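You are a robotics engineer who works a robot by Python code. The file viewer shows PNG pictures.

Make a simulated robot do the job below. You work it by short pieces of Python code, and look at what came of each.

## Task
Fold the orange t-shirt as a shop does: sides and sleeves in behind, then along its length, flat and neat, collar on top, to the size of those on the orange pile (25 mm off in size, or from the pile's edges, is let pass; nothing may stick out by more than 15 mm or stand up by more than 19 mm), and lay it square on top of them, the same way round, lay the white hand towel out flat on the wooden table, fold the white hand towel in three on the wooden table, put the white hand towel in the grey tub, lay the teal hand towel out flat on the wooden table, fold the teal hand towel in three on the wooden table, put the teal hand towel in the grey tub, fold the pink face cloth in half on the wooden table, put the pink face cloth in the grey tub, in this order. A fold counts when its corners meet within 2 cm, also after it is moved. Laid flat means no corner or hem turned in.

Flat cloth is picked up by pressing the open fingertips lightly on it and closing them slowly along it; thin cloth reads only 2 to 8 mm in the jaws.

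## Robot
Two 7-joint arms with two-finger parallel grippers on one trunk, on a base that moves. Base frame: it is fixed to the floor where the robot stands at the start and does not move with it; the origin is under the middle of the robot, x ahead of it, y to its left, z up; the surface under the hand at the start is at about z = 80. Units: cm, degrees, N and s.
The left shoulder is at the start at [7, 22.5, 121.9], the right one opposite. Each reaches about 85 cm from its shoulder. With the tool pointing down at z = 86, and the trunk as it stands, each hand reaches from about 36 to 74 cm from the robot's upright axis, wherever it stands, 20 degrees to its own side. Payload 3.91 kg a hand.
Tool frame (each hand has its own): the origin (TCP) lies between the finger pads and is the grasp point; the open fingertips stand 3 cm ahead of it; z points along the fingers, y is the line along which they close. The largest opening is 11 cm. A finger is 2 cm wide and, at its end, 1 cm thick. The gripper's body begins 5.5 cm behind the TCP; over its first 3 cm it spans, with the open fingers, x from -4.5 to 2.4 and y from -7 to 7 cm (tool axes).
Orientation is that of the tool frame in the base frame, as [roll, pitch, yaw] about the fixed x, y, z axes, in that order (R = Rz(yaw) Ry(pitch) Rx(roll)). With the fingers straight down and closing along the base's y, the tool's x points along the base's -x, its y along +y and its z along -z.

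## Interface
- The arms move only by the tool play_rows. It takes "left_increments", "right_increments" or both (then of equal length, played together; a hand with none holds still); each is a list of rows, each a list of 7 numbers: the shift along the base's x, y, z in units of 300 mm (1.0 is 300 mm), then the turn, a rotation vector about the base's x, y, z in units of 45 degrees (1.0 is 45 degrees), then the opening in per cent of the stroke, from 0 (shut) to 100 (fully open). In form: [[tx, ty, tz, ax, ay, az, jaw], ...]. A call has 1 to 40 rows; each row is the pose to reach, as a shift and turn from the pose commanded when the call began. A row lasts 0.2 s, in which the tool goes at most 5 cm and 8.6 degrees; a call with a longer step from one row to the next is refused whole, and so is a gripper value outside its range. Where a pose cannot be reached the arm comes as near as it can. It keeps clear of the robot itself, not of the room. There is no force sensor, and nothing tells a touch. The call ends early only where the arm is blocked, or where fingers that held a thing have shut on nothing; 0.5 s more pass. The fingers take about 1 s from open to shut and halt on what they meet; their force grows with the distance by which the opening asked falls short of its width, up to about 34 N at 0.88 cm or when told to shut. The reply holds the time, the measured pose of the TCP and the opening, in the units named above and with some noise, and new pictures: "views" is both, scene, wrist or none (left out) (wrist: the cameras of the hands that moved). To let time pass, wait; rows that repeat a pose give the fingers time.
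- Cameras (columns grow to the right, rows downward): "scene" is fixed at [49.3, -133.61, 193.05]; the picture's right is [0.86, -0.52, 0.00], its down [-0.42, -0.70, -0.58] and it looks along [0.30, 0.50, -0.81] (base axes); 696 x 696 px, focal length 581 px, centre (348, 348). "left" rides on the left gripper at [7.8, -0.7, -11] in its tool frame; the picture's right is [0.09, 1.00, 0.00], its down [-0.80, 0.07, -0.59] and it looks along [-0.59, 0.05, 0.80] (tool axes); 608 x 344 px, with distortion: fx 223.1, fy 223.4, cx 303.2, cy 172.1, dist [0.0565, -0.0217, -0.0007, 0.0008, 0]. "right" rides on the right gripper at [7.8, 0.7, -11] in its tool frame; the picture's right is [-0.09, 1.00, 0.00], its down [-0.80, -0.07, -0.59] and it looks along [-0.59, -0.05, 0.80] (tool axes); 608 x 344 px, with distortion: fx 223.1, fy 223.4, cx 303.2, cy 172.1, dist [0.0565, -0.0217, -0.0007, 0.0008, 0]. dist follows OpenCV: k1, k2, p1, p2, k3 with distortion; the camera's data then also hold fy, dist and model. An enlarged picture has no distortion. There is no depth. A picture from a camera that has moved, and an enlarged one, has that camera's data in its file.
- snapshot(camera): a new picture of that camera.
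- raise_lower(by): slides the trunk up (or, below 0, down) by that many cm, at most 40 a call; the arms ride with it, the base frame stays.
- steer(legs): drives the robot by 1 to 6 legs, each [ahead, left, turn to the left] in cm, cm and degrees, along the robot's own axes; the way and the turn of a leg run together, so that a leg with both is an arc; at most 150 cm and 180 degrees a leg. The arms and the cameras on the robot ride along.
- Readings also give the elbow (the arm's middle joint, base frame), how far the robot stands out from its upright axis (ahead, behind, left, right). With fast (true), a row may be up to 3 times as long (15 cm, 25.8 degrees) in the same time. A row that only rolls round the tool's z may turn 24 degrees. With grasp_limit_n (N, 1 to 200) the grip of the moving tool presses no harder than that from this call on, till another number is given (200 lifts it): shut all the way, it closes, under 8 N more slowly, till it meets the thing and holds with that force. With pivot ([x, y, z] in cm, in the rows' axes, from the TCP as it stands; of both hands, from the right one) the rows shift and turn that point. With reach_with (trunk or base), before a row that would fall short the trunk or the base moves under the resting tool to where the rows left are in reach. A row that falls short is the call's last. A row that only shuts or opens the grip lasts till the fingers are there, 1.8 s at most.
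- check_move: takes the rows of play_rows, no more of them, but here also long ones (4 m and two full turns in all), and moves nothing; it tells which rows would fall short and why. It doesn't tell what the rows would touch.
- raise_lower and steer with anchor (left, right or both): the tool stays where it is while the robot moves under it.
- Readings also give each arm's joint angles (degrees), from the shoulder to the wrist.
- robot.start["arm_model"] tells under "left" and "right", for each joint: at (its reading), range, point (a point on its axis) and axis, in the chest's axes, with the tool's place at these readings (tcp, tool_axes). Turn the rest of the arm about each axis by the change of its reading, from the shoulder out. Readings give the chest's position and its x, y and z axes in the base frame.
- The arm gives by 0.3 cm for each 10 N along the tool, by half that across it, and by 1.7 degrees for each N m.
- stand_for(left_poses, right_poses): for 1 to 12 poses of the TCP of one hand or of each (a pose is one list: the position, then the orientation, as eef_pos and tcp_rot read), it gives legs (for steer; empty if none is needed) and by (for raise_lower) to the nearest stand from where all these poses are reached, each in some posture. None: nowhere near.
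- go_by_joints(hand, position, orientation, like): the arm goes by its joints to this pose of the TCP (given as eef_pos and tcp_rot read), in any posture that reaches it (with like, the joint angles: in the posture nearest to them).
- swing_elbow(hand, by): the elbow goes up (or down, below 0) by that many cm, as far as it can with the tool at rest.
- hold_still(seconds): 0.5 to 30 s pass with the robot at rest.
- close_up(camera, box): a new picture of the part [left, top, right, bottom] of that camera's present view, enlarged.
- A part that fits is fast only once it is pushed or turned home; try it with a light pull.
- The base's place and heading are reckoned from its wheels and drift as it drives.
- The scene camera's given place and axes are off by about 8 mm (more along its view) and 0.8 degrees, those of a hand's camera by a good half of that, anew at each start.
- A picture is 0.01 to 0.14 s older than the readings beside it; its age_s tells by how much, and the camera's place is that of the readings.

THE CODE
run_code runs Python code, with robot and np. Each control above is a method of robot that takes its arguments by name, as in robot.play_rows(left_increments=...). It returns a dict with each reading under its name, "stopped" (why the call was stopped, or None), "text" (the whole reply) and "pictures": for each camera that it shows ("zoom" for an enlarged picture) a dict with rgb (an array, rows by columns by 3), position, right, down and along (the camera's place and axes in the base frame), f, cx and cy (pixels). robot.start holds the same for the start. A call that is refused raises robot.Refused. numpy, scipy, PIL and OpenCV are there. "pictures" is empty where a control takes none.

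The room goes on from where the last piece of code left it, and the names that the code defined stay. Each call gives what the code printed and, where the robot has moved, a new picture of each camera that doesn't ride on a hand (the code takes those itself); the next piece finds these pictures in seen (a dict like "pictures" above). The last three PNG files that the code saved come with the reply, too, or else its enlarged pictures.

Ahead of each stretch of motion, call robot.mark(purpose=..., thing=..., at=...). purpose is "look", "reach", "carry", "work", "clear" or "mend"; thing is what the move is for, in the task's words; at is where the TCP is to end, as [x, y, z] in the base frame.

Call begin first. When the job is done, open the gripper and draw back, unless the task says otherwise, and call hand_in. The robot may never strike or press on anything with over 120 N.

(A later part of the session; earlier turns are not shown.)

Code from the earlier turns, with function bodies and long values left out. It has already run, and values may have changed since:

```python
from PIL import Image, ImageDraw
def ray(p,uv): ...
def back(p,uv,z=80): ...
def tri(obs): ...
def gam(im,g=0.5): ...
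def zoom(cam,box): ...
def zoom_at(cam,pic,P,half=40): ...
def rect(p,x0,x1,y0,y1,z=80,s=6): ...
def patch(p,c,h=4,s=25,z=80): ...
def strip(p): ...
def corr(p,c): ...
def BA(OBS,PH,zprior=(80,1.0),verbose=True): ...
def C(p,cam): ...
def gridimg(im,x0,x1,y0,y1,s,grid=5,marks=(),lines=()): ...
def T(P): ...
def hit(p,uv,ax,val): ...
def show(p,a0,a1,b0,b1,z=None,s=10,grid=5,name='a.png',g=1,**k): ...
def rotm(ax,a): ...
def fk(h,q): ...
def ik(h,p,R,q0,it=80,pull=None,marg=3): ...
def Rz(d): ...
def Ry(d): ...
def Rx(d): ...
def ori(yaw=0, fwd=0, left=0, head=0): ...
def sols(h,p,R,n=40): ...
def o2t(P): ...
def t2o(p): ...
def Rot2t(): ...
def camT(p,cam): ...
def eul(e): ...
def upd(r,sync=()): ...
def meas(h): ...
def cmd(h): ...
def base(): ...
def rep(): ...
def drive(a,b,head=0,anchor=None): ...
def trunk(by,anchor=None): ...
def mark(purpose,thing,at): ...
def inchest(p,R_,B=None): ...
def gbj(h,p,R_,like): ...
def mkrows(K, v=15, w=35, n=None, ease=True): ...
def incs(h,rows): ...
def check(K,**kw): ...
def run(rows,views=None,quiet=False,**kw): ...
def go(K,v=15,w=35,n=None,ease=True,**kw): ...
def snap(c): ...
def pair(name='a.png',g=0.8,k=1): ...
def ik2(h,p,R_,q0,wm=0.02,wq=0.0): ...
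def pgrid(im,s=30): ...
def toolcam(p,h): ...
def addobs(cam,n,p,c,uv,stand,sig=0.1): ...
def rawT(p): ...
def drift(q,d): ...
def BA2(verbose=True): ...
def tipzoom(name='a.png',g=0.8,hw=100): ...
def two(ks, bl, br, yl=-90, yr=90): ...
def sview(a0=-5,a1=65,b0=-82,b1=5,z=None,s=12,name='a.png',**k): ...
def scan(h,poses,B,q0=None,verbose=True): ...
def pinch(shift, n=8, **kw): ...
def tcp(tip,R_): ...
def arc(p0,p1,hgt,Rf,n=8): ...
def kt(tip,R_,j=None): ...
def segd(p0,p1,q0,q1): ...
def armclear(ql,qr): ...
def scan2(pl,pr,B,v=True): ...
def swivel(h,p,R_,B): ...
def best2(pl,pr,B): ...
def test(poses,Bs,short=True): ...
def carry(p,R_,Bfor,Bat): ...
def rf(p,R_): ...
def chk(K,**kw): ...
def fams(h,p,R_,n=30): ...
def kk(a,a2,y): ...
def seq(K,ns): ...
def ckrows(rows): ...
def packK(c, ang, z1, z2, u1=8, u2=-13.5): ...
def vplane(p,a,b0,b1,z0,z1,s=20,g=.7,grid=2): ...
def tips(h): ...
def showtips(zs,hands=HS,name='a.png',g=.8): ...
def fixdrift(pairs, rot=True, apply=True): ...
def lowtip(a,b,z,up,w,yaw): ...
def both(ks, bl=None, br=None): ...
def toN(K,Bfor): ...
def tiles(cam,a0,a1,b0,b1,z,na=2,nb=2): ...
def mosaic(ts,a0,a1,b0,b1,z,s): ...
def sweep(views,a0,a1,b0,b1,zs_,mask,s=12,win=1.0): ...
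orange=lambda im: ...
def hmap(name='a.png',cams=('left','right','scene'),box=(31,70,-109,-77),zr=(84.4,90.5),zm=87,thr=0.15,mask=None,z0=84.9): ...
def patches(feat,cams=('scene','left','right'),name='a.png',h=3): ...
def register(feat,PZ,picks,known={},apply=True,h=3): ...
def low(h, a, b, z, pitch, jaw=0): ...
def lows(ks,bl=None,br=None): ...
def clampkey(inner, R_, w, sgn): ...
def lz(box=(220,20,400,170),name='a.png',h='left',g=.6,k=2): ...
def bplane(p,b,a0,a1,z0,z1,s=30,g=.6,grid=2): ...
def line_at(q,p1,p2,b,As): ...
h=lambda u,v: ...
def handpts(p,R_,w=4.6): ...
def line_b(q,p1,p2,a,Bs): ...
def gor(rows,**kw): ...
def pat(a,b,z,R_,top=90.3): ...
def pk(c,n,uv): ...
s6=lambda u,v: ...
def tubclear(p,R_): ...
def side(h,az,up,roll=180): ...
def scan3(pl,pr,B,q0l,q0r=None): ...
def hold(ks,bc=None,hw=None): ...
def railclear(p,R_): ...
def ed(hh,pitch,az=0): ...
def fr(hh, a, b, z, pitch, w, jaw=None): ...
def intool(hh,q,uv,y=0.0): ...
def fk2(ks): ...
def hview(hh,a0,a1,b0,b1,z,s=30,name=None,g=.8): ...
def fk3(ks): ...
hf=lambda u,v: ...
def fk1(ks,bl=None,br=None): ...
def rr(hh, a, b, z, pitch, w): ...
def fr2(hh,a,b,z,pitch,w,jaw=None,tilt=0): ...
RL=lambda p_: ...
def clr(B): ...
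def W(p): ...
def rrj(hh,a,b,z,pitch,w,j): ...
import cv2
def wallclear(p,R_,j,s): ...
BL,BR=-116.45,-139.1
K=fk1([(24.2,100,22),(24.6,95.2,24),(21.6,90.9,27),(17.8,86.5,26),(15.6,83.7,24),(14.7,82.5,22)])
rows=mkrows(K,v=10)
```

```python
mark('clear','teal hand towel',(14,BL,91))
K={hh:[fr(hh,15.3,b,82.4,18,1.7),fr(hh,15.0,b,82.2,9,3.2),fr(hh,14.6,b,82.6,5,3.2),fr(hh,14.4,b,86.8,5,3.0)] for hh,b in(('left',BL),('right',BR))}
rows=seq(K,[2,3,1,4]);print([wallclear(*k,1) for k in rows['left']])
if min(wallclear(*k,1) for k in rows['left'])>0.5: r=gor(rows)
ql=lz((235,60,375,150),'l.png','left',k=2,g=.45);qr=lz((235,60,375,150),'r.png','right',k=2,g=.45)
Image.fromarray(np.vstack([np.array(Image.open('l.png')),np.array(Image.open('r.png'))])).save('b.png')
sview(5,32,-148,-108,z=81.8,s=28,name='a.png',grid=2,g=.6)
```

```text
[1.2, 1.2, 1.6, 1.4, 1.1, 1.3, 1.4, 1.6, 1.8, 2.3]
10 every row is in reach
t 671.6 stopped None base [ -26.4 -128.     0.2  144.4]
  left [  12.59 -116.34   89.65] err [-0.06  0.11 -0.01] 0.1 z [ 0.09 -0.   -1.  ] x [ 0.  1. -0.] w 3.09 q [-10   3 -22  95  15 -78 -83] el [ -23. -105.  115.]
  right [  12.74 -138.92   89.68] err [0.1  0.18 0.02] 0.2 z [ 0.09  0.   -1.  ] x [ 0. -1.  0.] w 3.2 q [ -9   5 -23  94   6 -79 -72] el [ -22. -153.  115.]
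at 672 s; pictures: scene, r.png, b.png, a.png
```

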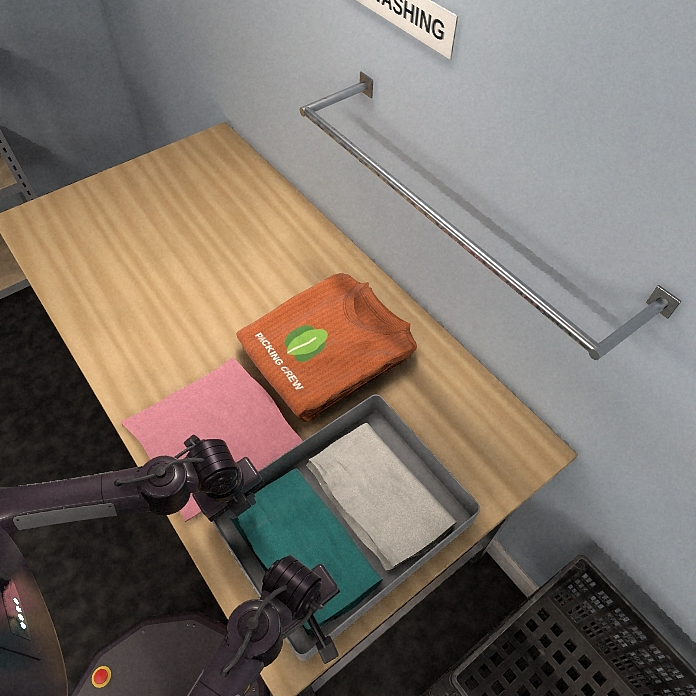

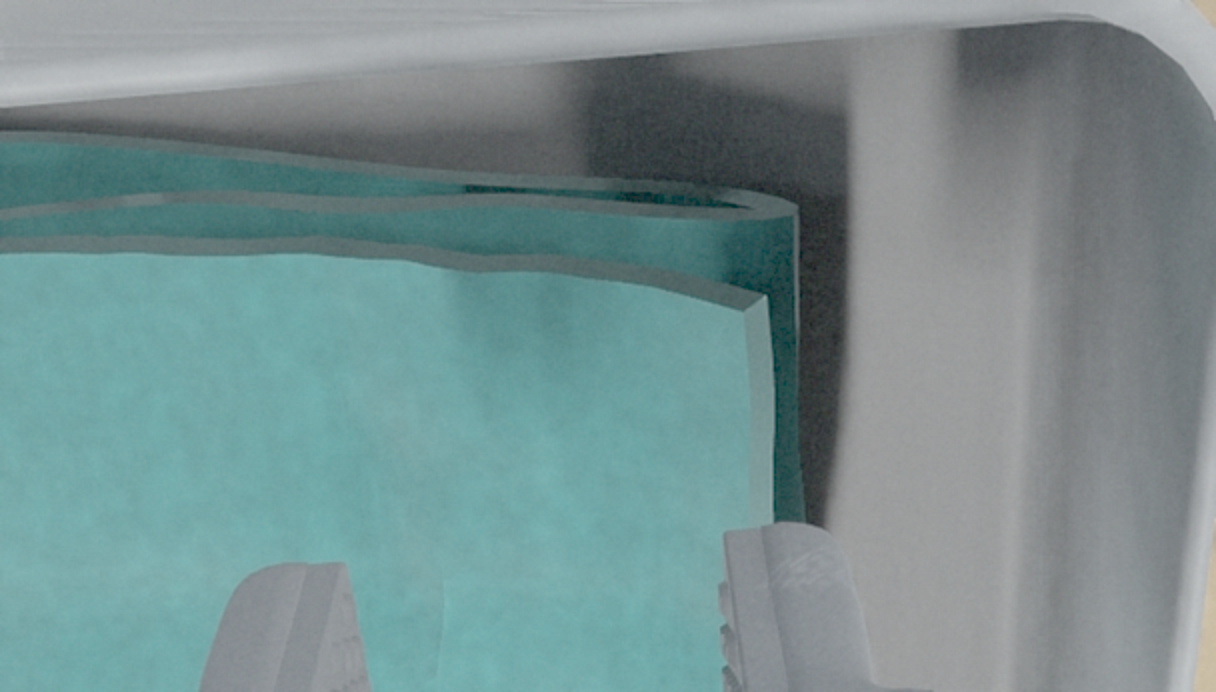

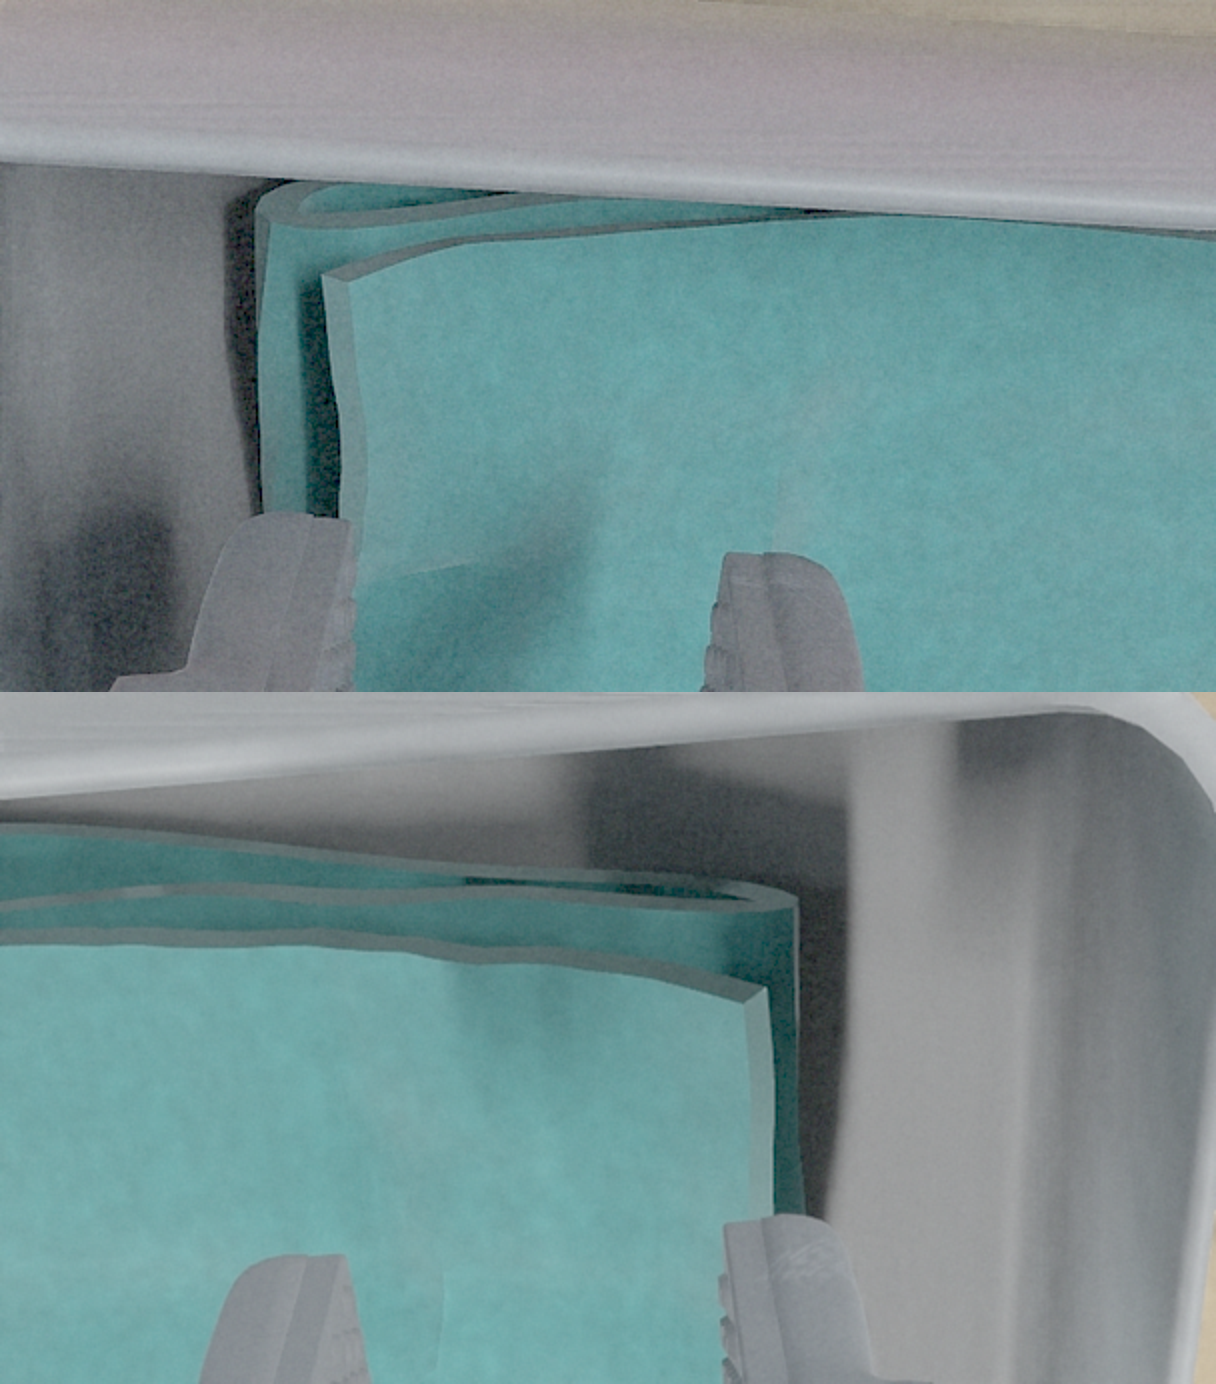

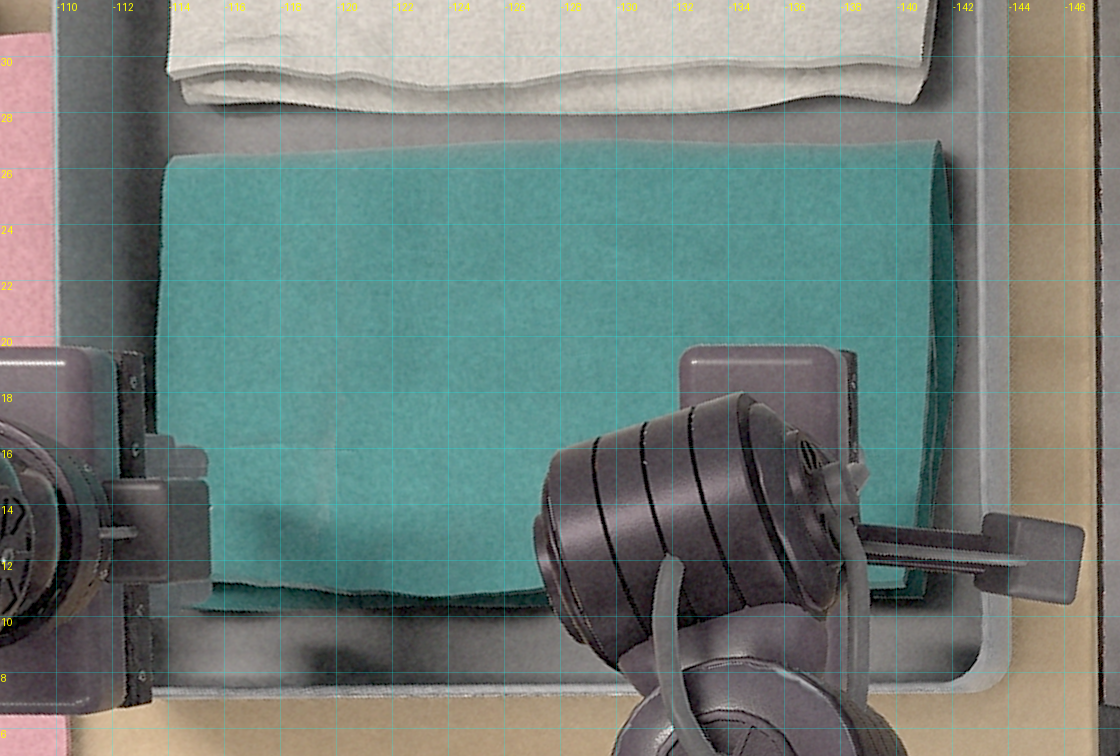

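```python
z2=zoom('scene',[300,590,358,648]);q2=camT(z2,'scene');Image.fromarray(gam(z2['rgb'],.55)).save('a.png')
for zz in(82.4,82.9,83.4):print(zz,back(ql,hf(335,277),zz).round(2),back(qr,hf(755,303),zz).round(2))
print(back(ql,hf(280,203),81.6).round(2),back(qr,hf(775,205),81.6).round(2))
```

```text
82.4 [  11.01 -114.66   82.4 ] [  11.13 -140.44   82.4 ]
82.9 [  11.02 -114.5    82.9 ] [  11.12 -140.61   82.9 ]
83.4 [  11.03 -114.34   83.4 ] [  11.11 -140.79   83.4 ]
[  10.43 -114.2    81.6 ] [  10.91 -141.19   81.6 ]
at 672 s; pictures: a.png
```

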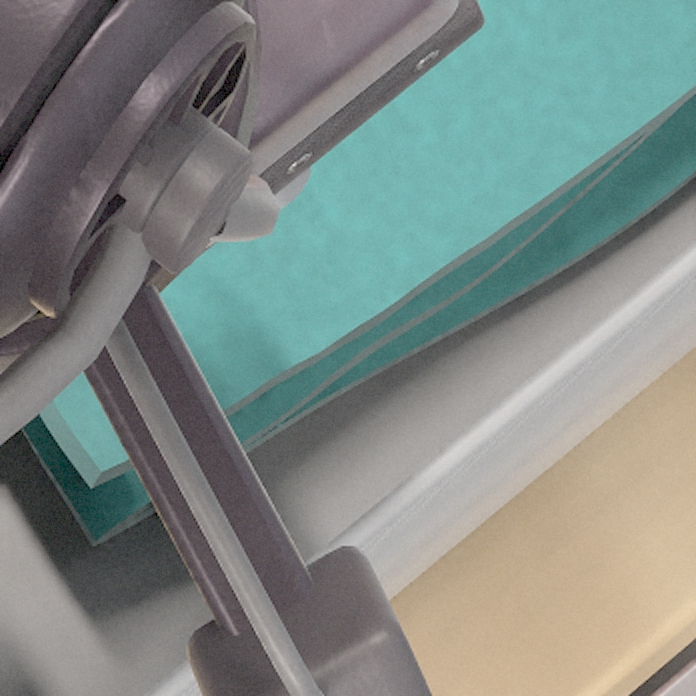

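```python
print(tri([(q2,(95,481)),(qr,hf(755,303))]),tri([(q2,(104,538)),(qr,hf(775,205))]))
mark('work','teal hand towel',(13.3,-116.2,84.4))
K={hh:[rr(hh,13.0,b,84,3,2.2),rr(hh,12.3,b,82.6,3,2.2),rr(hh,12.0,b,81.35,3,2.2)] for hh,b in(('left',-116.2),('right',-139.3))}
rows=mkrows(K,v=6);print([wallclear(*k,1) for k in rows['left']]);r=gor(rows)
mark('clear','teal hand towel',(14,-116.2,98))
r=gor(mkrows({hh:[rr(hh,12.2,b,85,3,2.2),rr(hh,13.5,b,93,20,5)] for hh,b in(('left',-116.2),('right',-139.3))},v=13))
ql=lz((190,45,330,135),'l.png','left',k=2,g=.45);qr=lz((280,45,420,135),'r.png','right',k=2,g=.45)
Image.fromarray(np.vstack([np.array(Image.open('l.png')),np.array(Image.open('r.png'))])).save('b.png')
sview(-3,35,-148,-76,z=80.5,s=18,name='a.png',grid=2,g=.7)
```

```text
(array([  11.131221  , -140.33101084,   82.07067817]), [0.0, 0.0]) (array([  10.91513612, -140.66551277,   79.77942064]), [0.01, 0.01])
[2.4, 2.8, 3.2, 3.0, 2.3, 2.0, 1.9]
7 every row is in reach
t 673.4 stopped None base [ -26.4 -128.     0.2  144.4]
  left [  12.97 -116.09   84.55] err [0.03 0.11 0.15] 0.2 z [ 0.05 -0.   -1.  ] x [ 0.  1. -0.] w 2.07 q [ -7   0 -19  83  12 -73 -83] el [ -21. -106.  114.]
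  right [  13.04 -139.13   84.54] err [0.09 0.17 0.14] 0.2 z [ 0.05 -0.   -1.  ] x [ 0. -1.  0.] w 2.18 q [ -6   2 -21  82   7 -73 -75] el [ -20. -151.  114.]
7 every row is in reach
t 675.6 stopped None base [ -26.4 -128.     0.2  144.4]
  left [  14.77 -116.     96.73] err [-0.06  0.2   0.06] 0.3 z [ 0.35 -0.   -0.94] x [ 0.  1. -0.] w 5.1 q [-13  12 -29 109  22 -73 -81] el [ -24. -100.  115.]
  right [  14.84 -139.15   96.76] err [0.02 0.15 0.09] 0.2 z [ 0.34 -0.   -0.94] x [ 0. -1.  0.] w 5.07 q [-10  16 -32 109  15 -75 -69] el [ -22. -158.  116.]
at 676 s; pictures: scene, r.png, b.png, a.png
```

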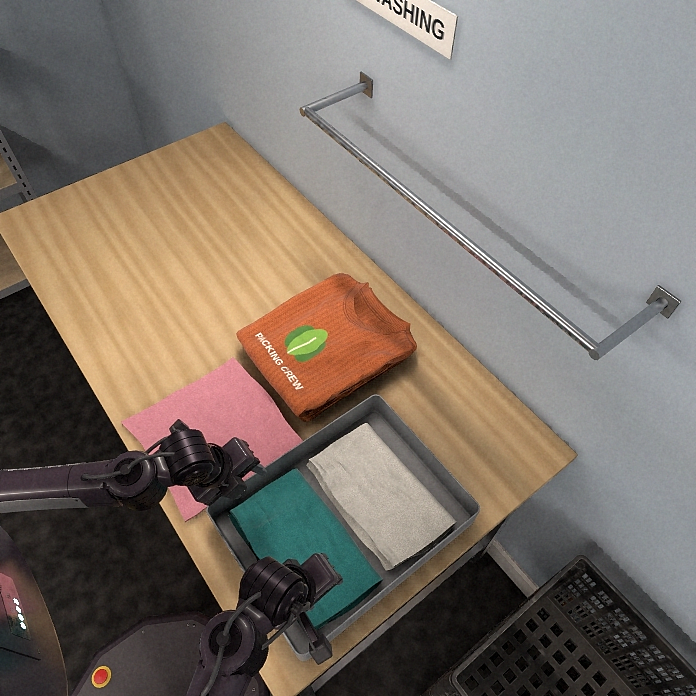

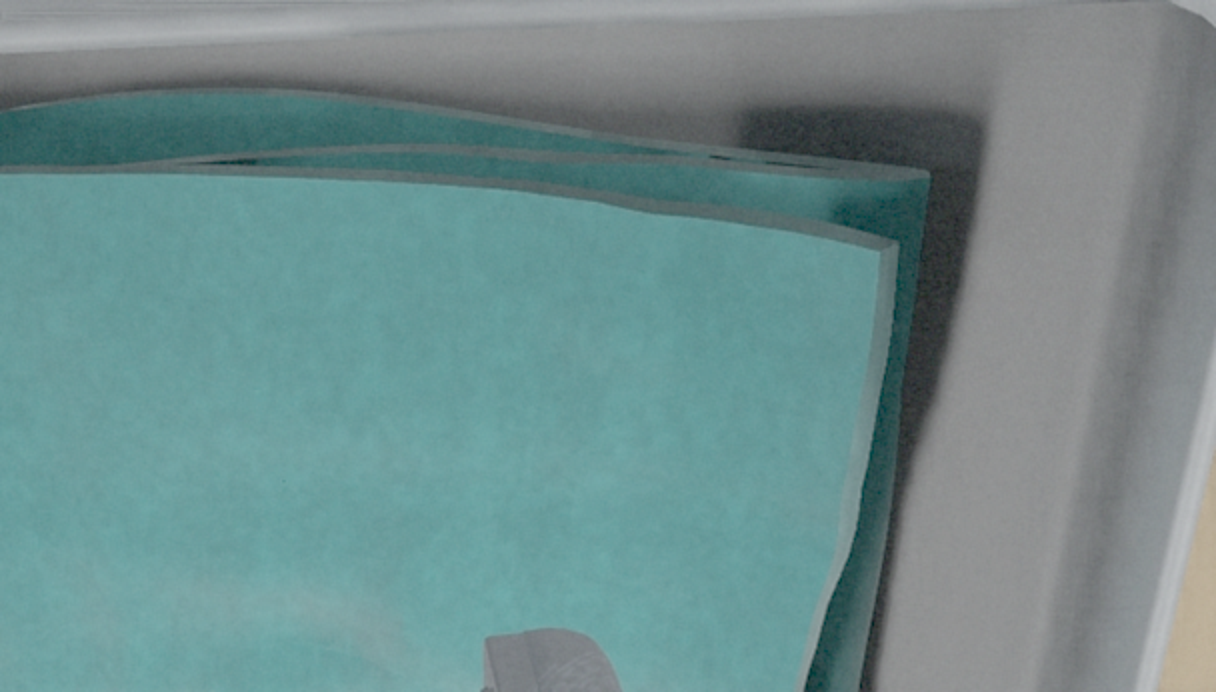

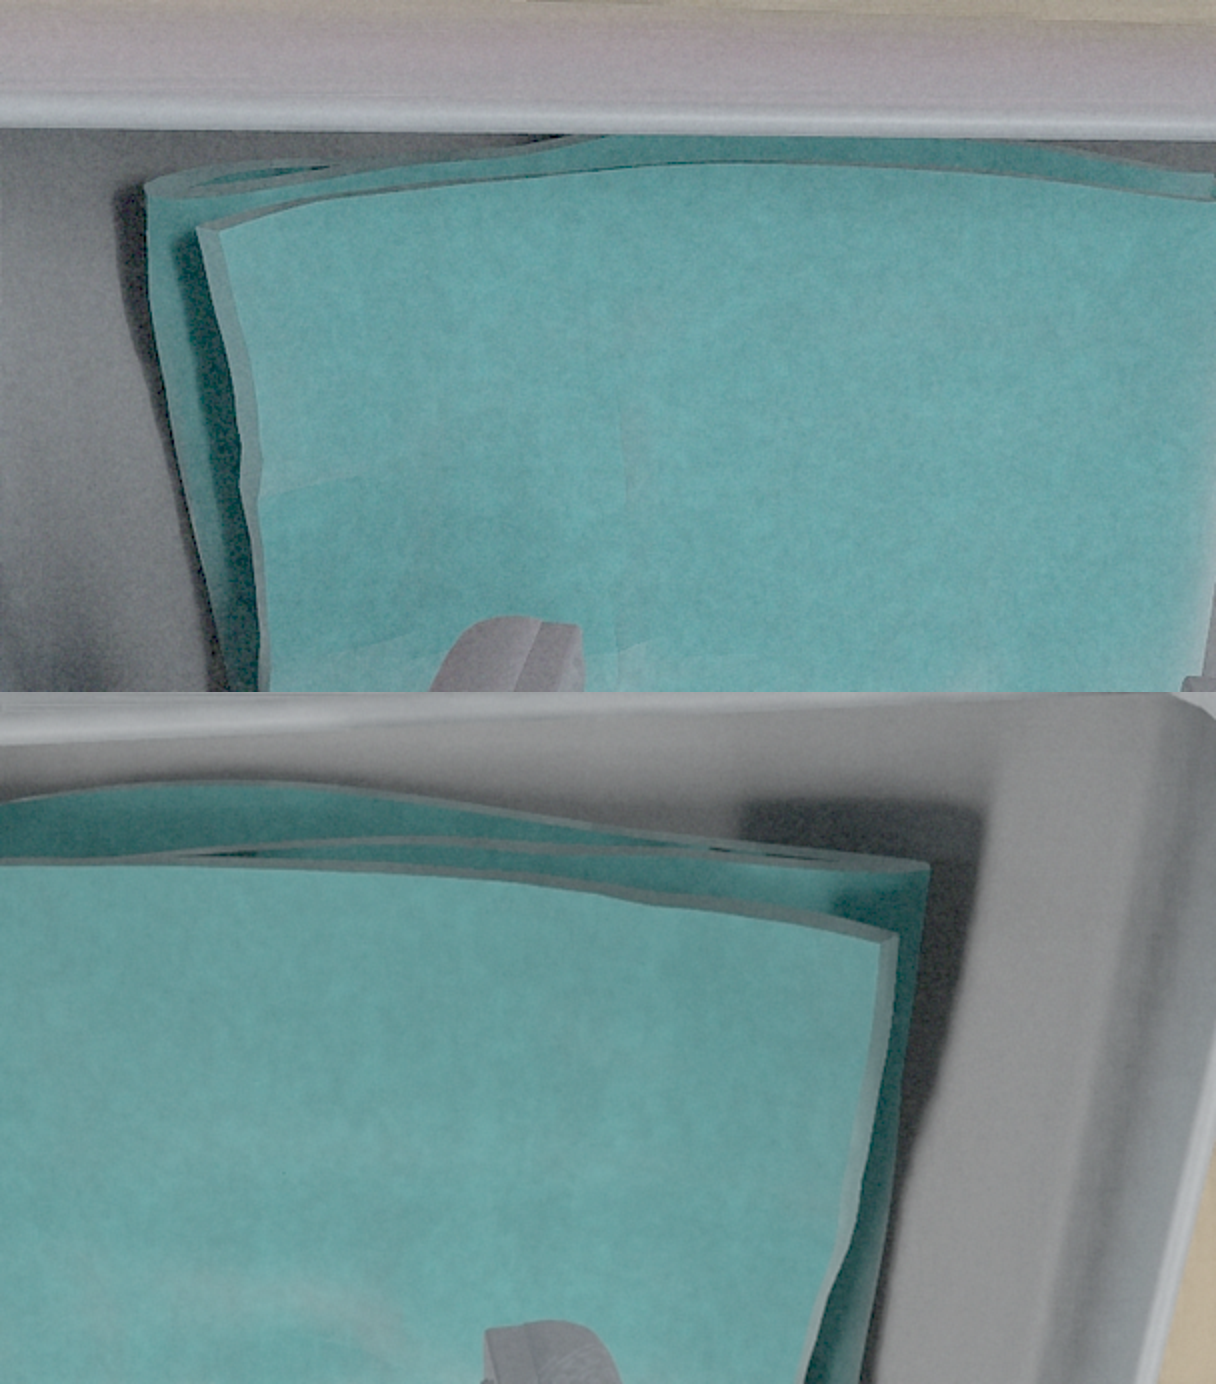

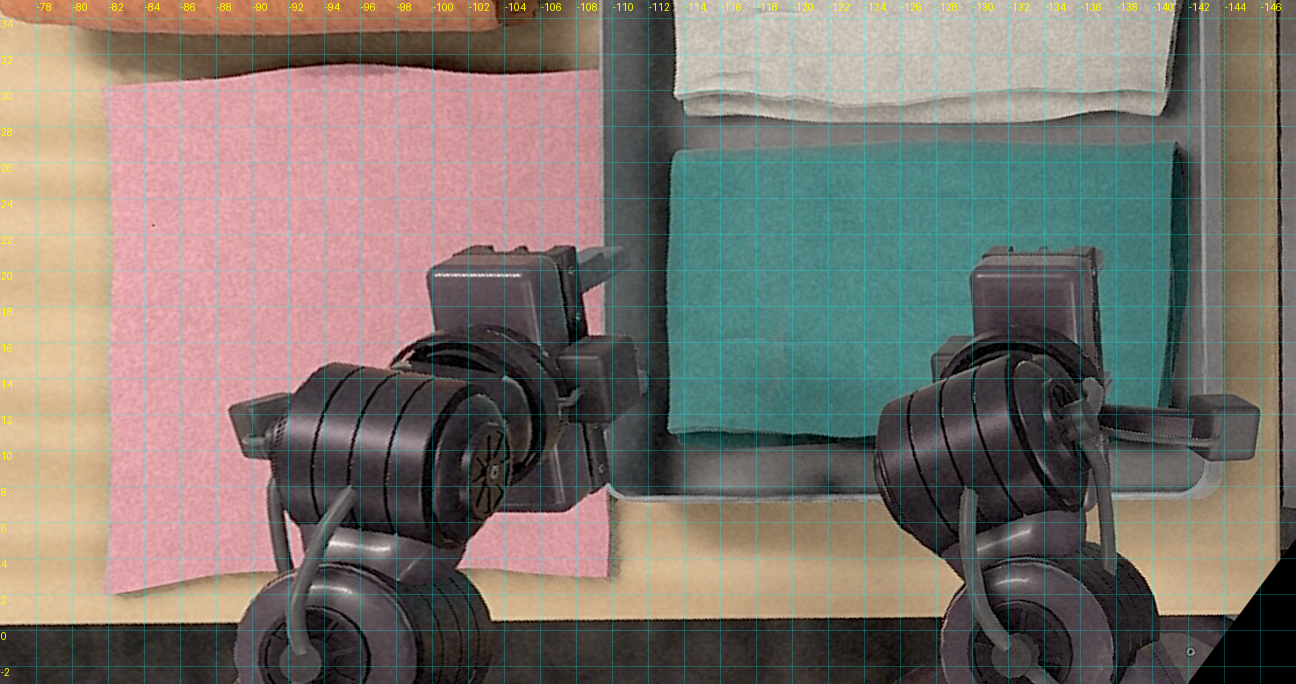

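```python
import inspect
rep()
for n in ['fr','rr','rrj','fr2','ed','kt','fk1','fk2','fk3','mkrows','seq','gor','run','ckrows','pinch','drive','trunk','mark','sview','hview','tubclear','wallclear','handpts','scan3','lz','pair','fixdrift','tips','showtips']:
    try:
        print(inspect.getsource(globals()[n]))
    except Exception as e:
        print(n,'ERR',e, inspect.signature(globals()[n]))
```

```text
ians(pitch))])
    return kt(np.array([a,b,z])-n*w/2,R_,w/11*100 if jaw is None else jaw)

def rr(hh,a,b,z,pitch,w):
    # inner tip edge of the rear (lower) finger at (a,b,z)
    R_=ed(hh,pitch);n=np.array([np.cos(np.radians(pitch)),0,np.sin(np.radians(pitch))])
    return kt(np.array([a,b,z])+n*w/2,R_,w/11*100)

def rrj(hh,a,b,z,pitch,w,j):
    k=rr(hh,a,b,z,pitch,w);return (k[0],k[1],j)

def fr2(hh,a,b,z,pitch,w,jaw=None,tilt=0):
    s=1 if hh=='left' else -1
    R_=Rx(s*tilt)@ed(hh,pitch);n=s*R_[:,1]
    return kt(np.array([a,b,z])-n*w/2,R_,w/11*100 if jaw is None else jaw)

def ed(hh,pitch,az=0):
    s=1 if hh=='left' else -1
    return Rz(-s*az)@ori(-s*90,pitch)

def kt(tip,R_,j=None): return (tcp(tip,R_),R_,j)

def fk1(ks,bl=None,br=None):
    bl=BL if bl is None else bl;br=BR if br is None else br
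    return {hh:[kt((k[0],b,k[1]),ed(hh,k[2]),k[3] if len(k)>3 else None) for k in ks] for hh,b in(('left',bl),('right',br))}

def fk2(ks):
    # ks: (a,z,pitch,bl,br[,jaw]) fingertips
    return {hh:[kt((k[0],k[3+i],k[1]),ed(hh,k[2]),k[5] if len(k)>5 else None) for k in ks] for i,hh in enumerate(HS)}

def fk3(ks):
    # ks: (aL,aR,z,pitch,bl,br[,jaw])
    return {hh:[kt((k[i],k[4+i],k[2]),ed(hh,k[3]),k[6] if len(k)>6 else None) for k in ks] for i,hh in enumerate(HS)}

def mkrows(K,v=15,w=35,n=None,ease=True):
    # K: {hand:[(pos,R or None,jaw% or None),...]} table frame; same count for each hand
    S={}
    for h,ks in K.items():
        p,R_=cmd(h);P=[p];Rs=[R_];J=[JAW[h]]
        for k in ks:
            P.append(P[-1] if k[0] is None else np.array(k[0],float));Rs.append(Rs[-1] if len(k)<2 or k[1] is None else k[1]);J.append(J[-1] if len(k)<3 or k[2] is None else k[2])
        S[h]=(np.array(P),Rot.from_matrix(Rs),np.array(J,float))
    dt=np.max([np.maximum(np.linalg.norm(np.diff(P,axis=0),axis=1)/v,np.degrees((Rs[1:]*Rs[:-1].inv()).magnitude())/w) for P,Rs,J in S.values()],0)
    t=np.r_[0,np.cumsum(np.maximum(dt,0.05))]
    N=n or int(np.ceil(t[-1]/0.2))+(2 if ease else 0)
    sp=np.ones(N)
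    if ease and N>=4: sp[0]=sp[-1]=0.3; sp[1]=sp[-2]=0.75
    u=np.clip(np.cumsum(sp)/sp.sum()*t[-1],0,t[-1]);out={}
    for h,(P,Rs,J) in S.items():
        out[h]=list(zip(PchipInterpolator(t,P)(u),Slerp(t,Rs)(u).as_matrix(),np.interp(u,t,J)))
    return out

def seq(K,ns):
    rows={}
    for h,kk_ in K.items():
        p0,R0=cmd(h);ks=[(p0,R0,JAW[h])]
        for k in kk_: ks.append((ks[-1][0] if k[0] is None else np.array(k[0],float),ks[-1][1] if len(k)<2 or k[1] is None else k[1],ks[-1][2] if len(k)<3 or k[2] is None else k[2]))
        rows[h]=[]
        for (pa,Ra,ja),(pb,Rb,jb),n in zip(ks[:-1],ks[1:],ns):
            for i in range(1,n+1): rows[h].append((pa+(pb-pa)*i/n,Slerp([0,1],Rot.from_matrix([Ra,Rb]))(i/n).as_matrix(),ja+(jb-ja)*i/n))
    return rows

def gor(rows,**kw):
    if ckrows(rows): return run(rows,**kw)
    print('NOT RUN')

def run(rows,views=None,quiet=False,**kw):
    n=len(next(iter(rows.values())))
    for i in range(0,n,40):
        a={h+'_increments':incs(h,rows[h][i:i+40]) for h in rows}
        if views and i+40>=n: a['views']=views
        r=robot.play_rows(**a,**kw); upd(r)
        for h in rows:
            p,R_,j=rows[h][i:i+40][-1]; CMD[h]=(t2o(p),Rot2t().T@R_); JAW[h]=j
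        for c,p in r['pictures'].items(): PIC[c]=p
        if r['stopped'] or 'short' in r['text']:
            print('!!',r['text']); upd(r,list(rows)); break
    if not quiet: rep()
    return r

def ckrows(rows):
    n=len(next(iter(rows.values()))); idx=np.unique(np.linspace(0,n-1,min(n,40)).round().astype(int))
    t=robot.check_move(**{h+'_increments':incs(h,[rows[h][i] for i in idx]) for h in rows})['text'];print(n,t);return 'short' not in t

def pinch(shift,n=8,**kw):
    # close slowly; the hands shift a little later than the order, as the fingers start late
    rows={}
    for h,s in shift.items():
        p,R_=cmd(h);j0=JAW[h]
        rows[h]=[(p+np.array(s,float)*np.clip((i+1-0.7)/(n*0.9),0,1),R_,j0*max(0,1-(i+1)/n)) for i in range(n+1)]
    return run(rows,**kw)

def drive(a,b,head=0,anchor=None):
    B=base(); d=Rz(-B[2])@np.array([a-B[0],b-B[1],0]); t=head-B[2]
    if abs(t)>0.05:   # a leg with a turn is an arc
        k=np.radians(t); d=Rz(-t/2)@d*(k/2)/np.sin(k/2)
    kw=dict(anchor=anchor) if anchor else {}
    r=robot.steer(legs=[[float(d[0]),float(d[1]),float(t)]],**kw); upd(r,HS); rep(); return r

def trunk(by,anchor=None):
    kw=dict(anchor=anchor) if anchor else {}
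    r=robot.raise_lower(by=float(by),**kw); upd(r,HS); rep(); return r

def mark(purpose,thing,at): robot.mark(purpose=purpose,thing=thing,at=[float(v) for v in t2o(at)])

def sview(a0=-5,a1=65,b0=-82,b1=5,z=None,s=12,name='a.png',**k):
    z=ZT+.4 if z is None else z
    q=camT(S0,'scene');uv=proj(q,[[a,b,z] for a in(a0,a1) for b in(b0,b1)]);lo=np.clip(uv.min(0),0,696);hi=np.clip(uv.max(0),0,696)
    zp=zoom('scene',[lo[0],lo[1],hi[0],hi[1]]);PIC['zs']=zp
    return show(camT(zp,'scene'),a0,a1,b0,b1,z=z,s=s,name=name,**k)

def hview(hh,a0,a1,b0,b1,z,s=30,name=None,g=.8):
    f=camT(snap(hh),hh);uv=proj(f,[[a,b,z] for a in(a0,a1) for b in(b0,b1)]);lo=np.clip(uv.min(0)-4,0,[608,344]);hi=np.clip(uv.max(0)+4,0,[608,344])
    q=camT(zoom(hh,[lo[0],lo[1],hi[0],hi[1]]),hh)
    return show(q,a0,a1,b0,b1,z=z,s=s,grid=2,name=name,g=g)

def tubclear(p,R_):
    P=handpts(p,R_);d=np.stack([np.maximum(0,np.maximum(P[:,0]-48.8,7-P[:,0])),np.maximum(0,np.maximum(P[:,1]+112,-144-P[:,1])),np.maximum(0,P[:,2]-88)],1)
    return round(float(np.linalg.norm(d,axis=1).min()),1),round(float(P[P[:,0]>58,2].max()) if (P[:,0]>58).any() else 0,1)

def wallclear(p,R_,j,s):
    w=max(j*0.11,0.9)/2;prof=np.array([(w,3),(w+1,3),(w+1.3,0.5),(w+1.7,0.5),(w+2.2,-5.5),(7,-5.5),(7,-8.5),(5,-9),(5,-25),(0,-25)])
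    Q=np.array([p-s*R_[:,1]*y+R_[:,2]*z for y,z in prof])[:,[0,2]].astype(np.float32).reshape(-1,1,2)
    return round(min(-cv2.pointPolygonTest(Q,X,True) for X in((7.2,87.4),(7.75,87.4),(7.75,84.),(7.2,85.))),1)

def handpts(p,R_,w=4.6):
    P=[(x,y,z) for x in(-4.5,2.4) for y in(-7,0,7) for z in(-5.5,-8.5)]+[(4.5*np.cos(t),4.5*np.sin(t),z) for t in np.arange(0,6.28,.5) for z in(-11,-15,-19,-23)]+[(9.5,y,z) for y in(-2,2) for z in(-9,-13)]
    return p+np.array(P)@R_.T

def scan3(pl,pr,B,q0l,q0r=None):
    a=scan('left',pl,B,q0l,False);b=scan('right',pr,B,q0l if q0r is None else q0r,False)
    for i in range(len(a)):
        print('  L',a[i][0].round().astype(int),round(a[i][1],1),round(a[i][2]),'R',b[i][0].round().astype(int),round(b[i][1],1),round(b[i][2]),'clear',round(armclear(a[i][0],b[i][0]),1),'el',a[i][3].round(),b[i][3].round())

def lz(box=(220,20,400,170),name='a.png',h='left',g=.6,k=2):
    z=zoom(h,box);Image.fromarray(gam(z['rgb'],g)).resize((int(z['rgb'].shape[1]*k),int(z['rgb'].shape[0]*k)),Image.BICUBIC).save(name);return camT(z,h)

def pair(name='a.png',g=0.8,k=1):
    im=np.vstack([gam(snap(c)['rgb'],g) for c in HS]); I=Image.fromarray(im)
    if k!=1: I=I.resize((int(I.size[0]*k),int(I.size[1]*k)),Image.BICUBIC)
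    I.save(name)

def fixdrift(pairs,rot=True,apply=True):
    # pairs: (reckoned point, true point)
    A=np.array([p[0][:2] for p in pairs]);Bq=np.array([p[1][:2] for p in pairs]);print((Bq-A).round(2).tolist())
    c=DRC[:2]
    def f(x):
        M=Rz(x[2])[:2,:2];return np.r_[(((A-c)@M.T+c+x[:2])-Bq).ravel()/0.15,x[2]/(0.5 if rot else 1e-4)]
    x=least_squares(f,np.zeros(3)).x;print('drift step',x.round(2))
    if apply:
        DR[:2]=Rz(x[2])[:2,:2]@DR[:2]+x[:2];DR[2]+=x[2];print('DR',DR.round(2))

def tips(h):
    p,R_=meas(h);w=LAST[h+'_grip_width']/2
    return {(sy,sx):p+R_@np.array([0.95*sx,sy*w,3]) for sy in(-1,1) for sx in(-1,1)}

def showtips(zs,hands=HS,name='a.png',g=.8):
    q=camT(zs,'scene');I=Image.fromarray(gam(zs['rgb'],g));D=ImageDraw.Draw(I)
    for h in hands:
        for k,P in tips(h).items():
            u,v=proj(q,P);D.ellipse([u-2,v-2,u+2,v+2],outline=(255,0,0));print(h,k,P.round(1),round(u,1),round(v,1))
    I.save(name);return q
at 676 s; pictures: none, as the robot has not moved
```

```python
rep()
sview(-6,55,-150,-72,z=80.5,s=12,name='a.png')
pair('b.png',g=.8,k=1.5)
Image.fromarray(snap('scene')['rgb']).resize((1044,1044),Image.BICUBIC).save('c.png')
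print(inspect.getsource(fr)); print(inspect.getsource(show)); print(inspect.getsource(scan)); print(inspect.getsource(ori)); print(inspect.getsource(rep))
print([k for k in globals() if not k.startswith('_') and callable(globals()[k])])
```

```text
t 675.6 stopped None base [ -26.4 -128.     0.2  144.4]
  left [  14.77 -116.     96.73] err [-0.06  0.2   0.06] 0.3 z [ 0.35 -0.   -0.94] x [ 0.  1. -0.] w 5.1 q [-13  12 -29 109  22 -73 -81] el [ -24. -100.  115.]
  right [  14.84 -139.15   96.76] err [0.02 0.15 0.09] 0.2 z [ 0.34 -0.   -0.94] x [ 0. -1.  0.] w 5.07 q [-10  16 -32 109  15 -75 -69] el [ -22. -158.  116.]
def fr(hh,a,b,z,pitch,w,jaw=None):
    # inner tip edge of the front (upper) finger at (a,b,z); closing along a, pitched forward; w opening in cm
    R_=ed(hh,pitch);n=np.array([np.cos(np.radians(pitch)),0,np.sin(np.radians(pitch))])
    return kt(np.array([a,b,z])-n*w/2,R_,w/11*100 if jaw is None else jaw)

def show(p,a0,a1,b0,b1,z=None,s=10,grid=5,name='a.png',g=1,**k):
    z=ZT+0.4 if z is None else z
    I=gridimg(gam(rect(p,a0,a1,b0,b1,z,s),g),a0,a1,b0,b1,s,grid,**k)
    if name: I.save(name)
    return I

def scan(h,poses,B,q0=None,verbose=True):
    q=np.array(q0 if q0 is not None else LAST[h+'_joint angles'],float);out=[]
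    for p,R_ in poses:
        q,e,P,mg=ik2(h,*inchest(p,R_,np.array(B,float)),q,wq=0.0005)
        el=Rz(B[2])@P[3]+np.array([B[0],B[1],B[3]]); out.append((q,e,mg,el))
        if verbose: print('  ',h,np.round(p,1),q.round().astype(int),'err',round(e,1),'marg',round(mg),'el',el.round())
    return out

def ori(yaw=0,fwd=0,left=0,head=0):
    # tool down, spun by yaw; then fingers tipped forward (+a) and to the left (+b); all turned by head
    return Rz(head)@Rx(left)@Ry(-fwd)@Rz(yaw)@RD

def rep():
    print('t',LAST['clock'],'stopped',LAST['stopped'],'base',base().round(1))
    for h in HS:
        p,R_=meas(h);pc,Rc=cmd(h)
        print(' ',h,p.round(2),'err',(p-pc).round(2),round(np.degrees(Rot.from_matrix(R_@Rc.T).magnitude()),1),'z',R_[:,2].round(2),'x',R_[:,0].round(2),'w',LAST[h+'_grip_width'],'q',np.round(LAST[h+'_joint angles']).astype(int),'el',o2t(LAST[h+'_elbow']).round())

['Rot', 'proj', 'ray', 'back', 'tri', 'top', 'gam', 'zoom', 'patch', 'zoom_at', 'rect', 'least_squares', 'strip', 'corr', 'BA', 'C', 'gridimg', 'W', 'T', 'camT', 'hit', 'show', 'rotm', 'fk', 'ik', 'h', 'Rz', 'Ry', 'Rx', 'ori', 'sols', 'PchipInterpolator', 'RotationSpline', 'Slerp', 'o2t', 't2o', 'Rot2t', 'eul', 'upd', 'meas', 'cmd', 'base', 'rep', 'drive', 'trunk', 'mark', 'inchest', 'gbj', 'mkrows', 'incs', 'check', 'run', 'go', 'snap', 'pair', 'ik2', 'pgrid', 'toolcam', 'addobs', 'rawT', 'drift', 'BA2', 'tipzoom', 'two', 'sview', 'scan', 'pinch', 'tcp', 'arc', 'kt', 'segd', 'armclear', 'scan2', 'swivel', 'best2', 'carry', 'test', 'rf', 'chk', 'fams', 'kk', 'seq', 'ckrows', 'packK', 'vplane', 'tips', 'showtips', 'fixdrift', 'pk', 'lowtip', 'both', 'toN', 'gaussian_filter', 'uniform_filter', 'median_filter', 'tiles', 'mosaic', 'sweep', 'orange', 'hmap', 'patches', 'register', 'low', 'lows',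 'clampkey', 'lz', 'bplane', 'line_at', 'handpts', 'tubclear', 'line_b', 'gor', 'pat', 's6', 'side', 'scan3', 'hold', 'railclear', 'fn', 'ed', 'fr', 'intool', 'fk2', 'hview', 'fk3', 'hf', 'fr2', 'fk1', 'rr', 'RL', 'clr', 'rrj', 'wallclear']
at 676 s; pictures: a.png, b.png, c.png
```

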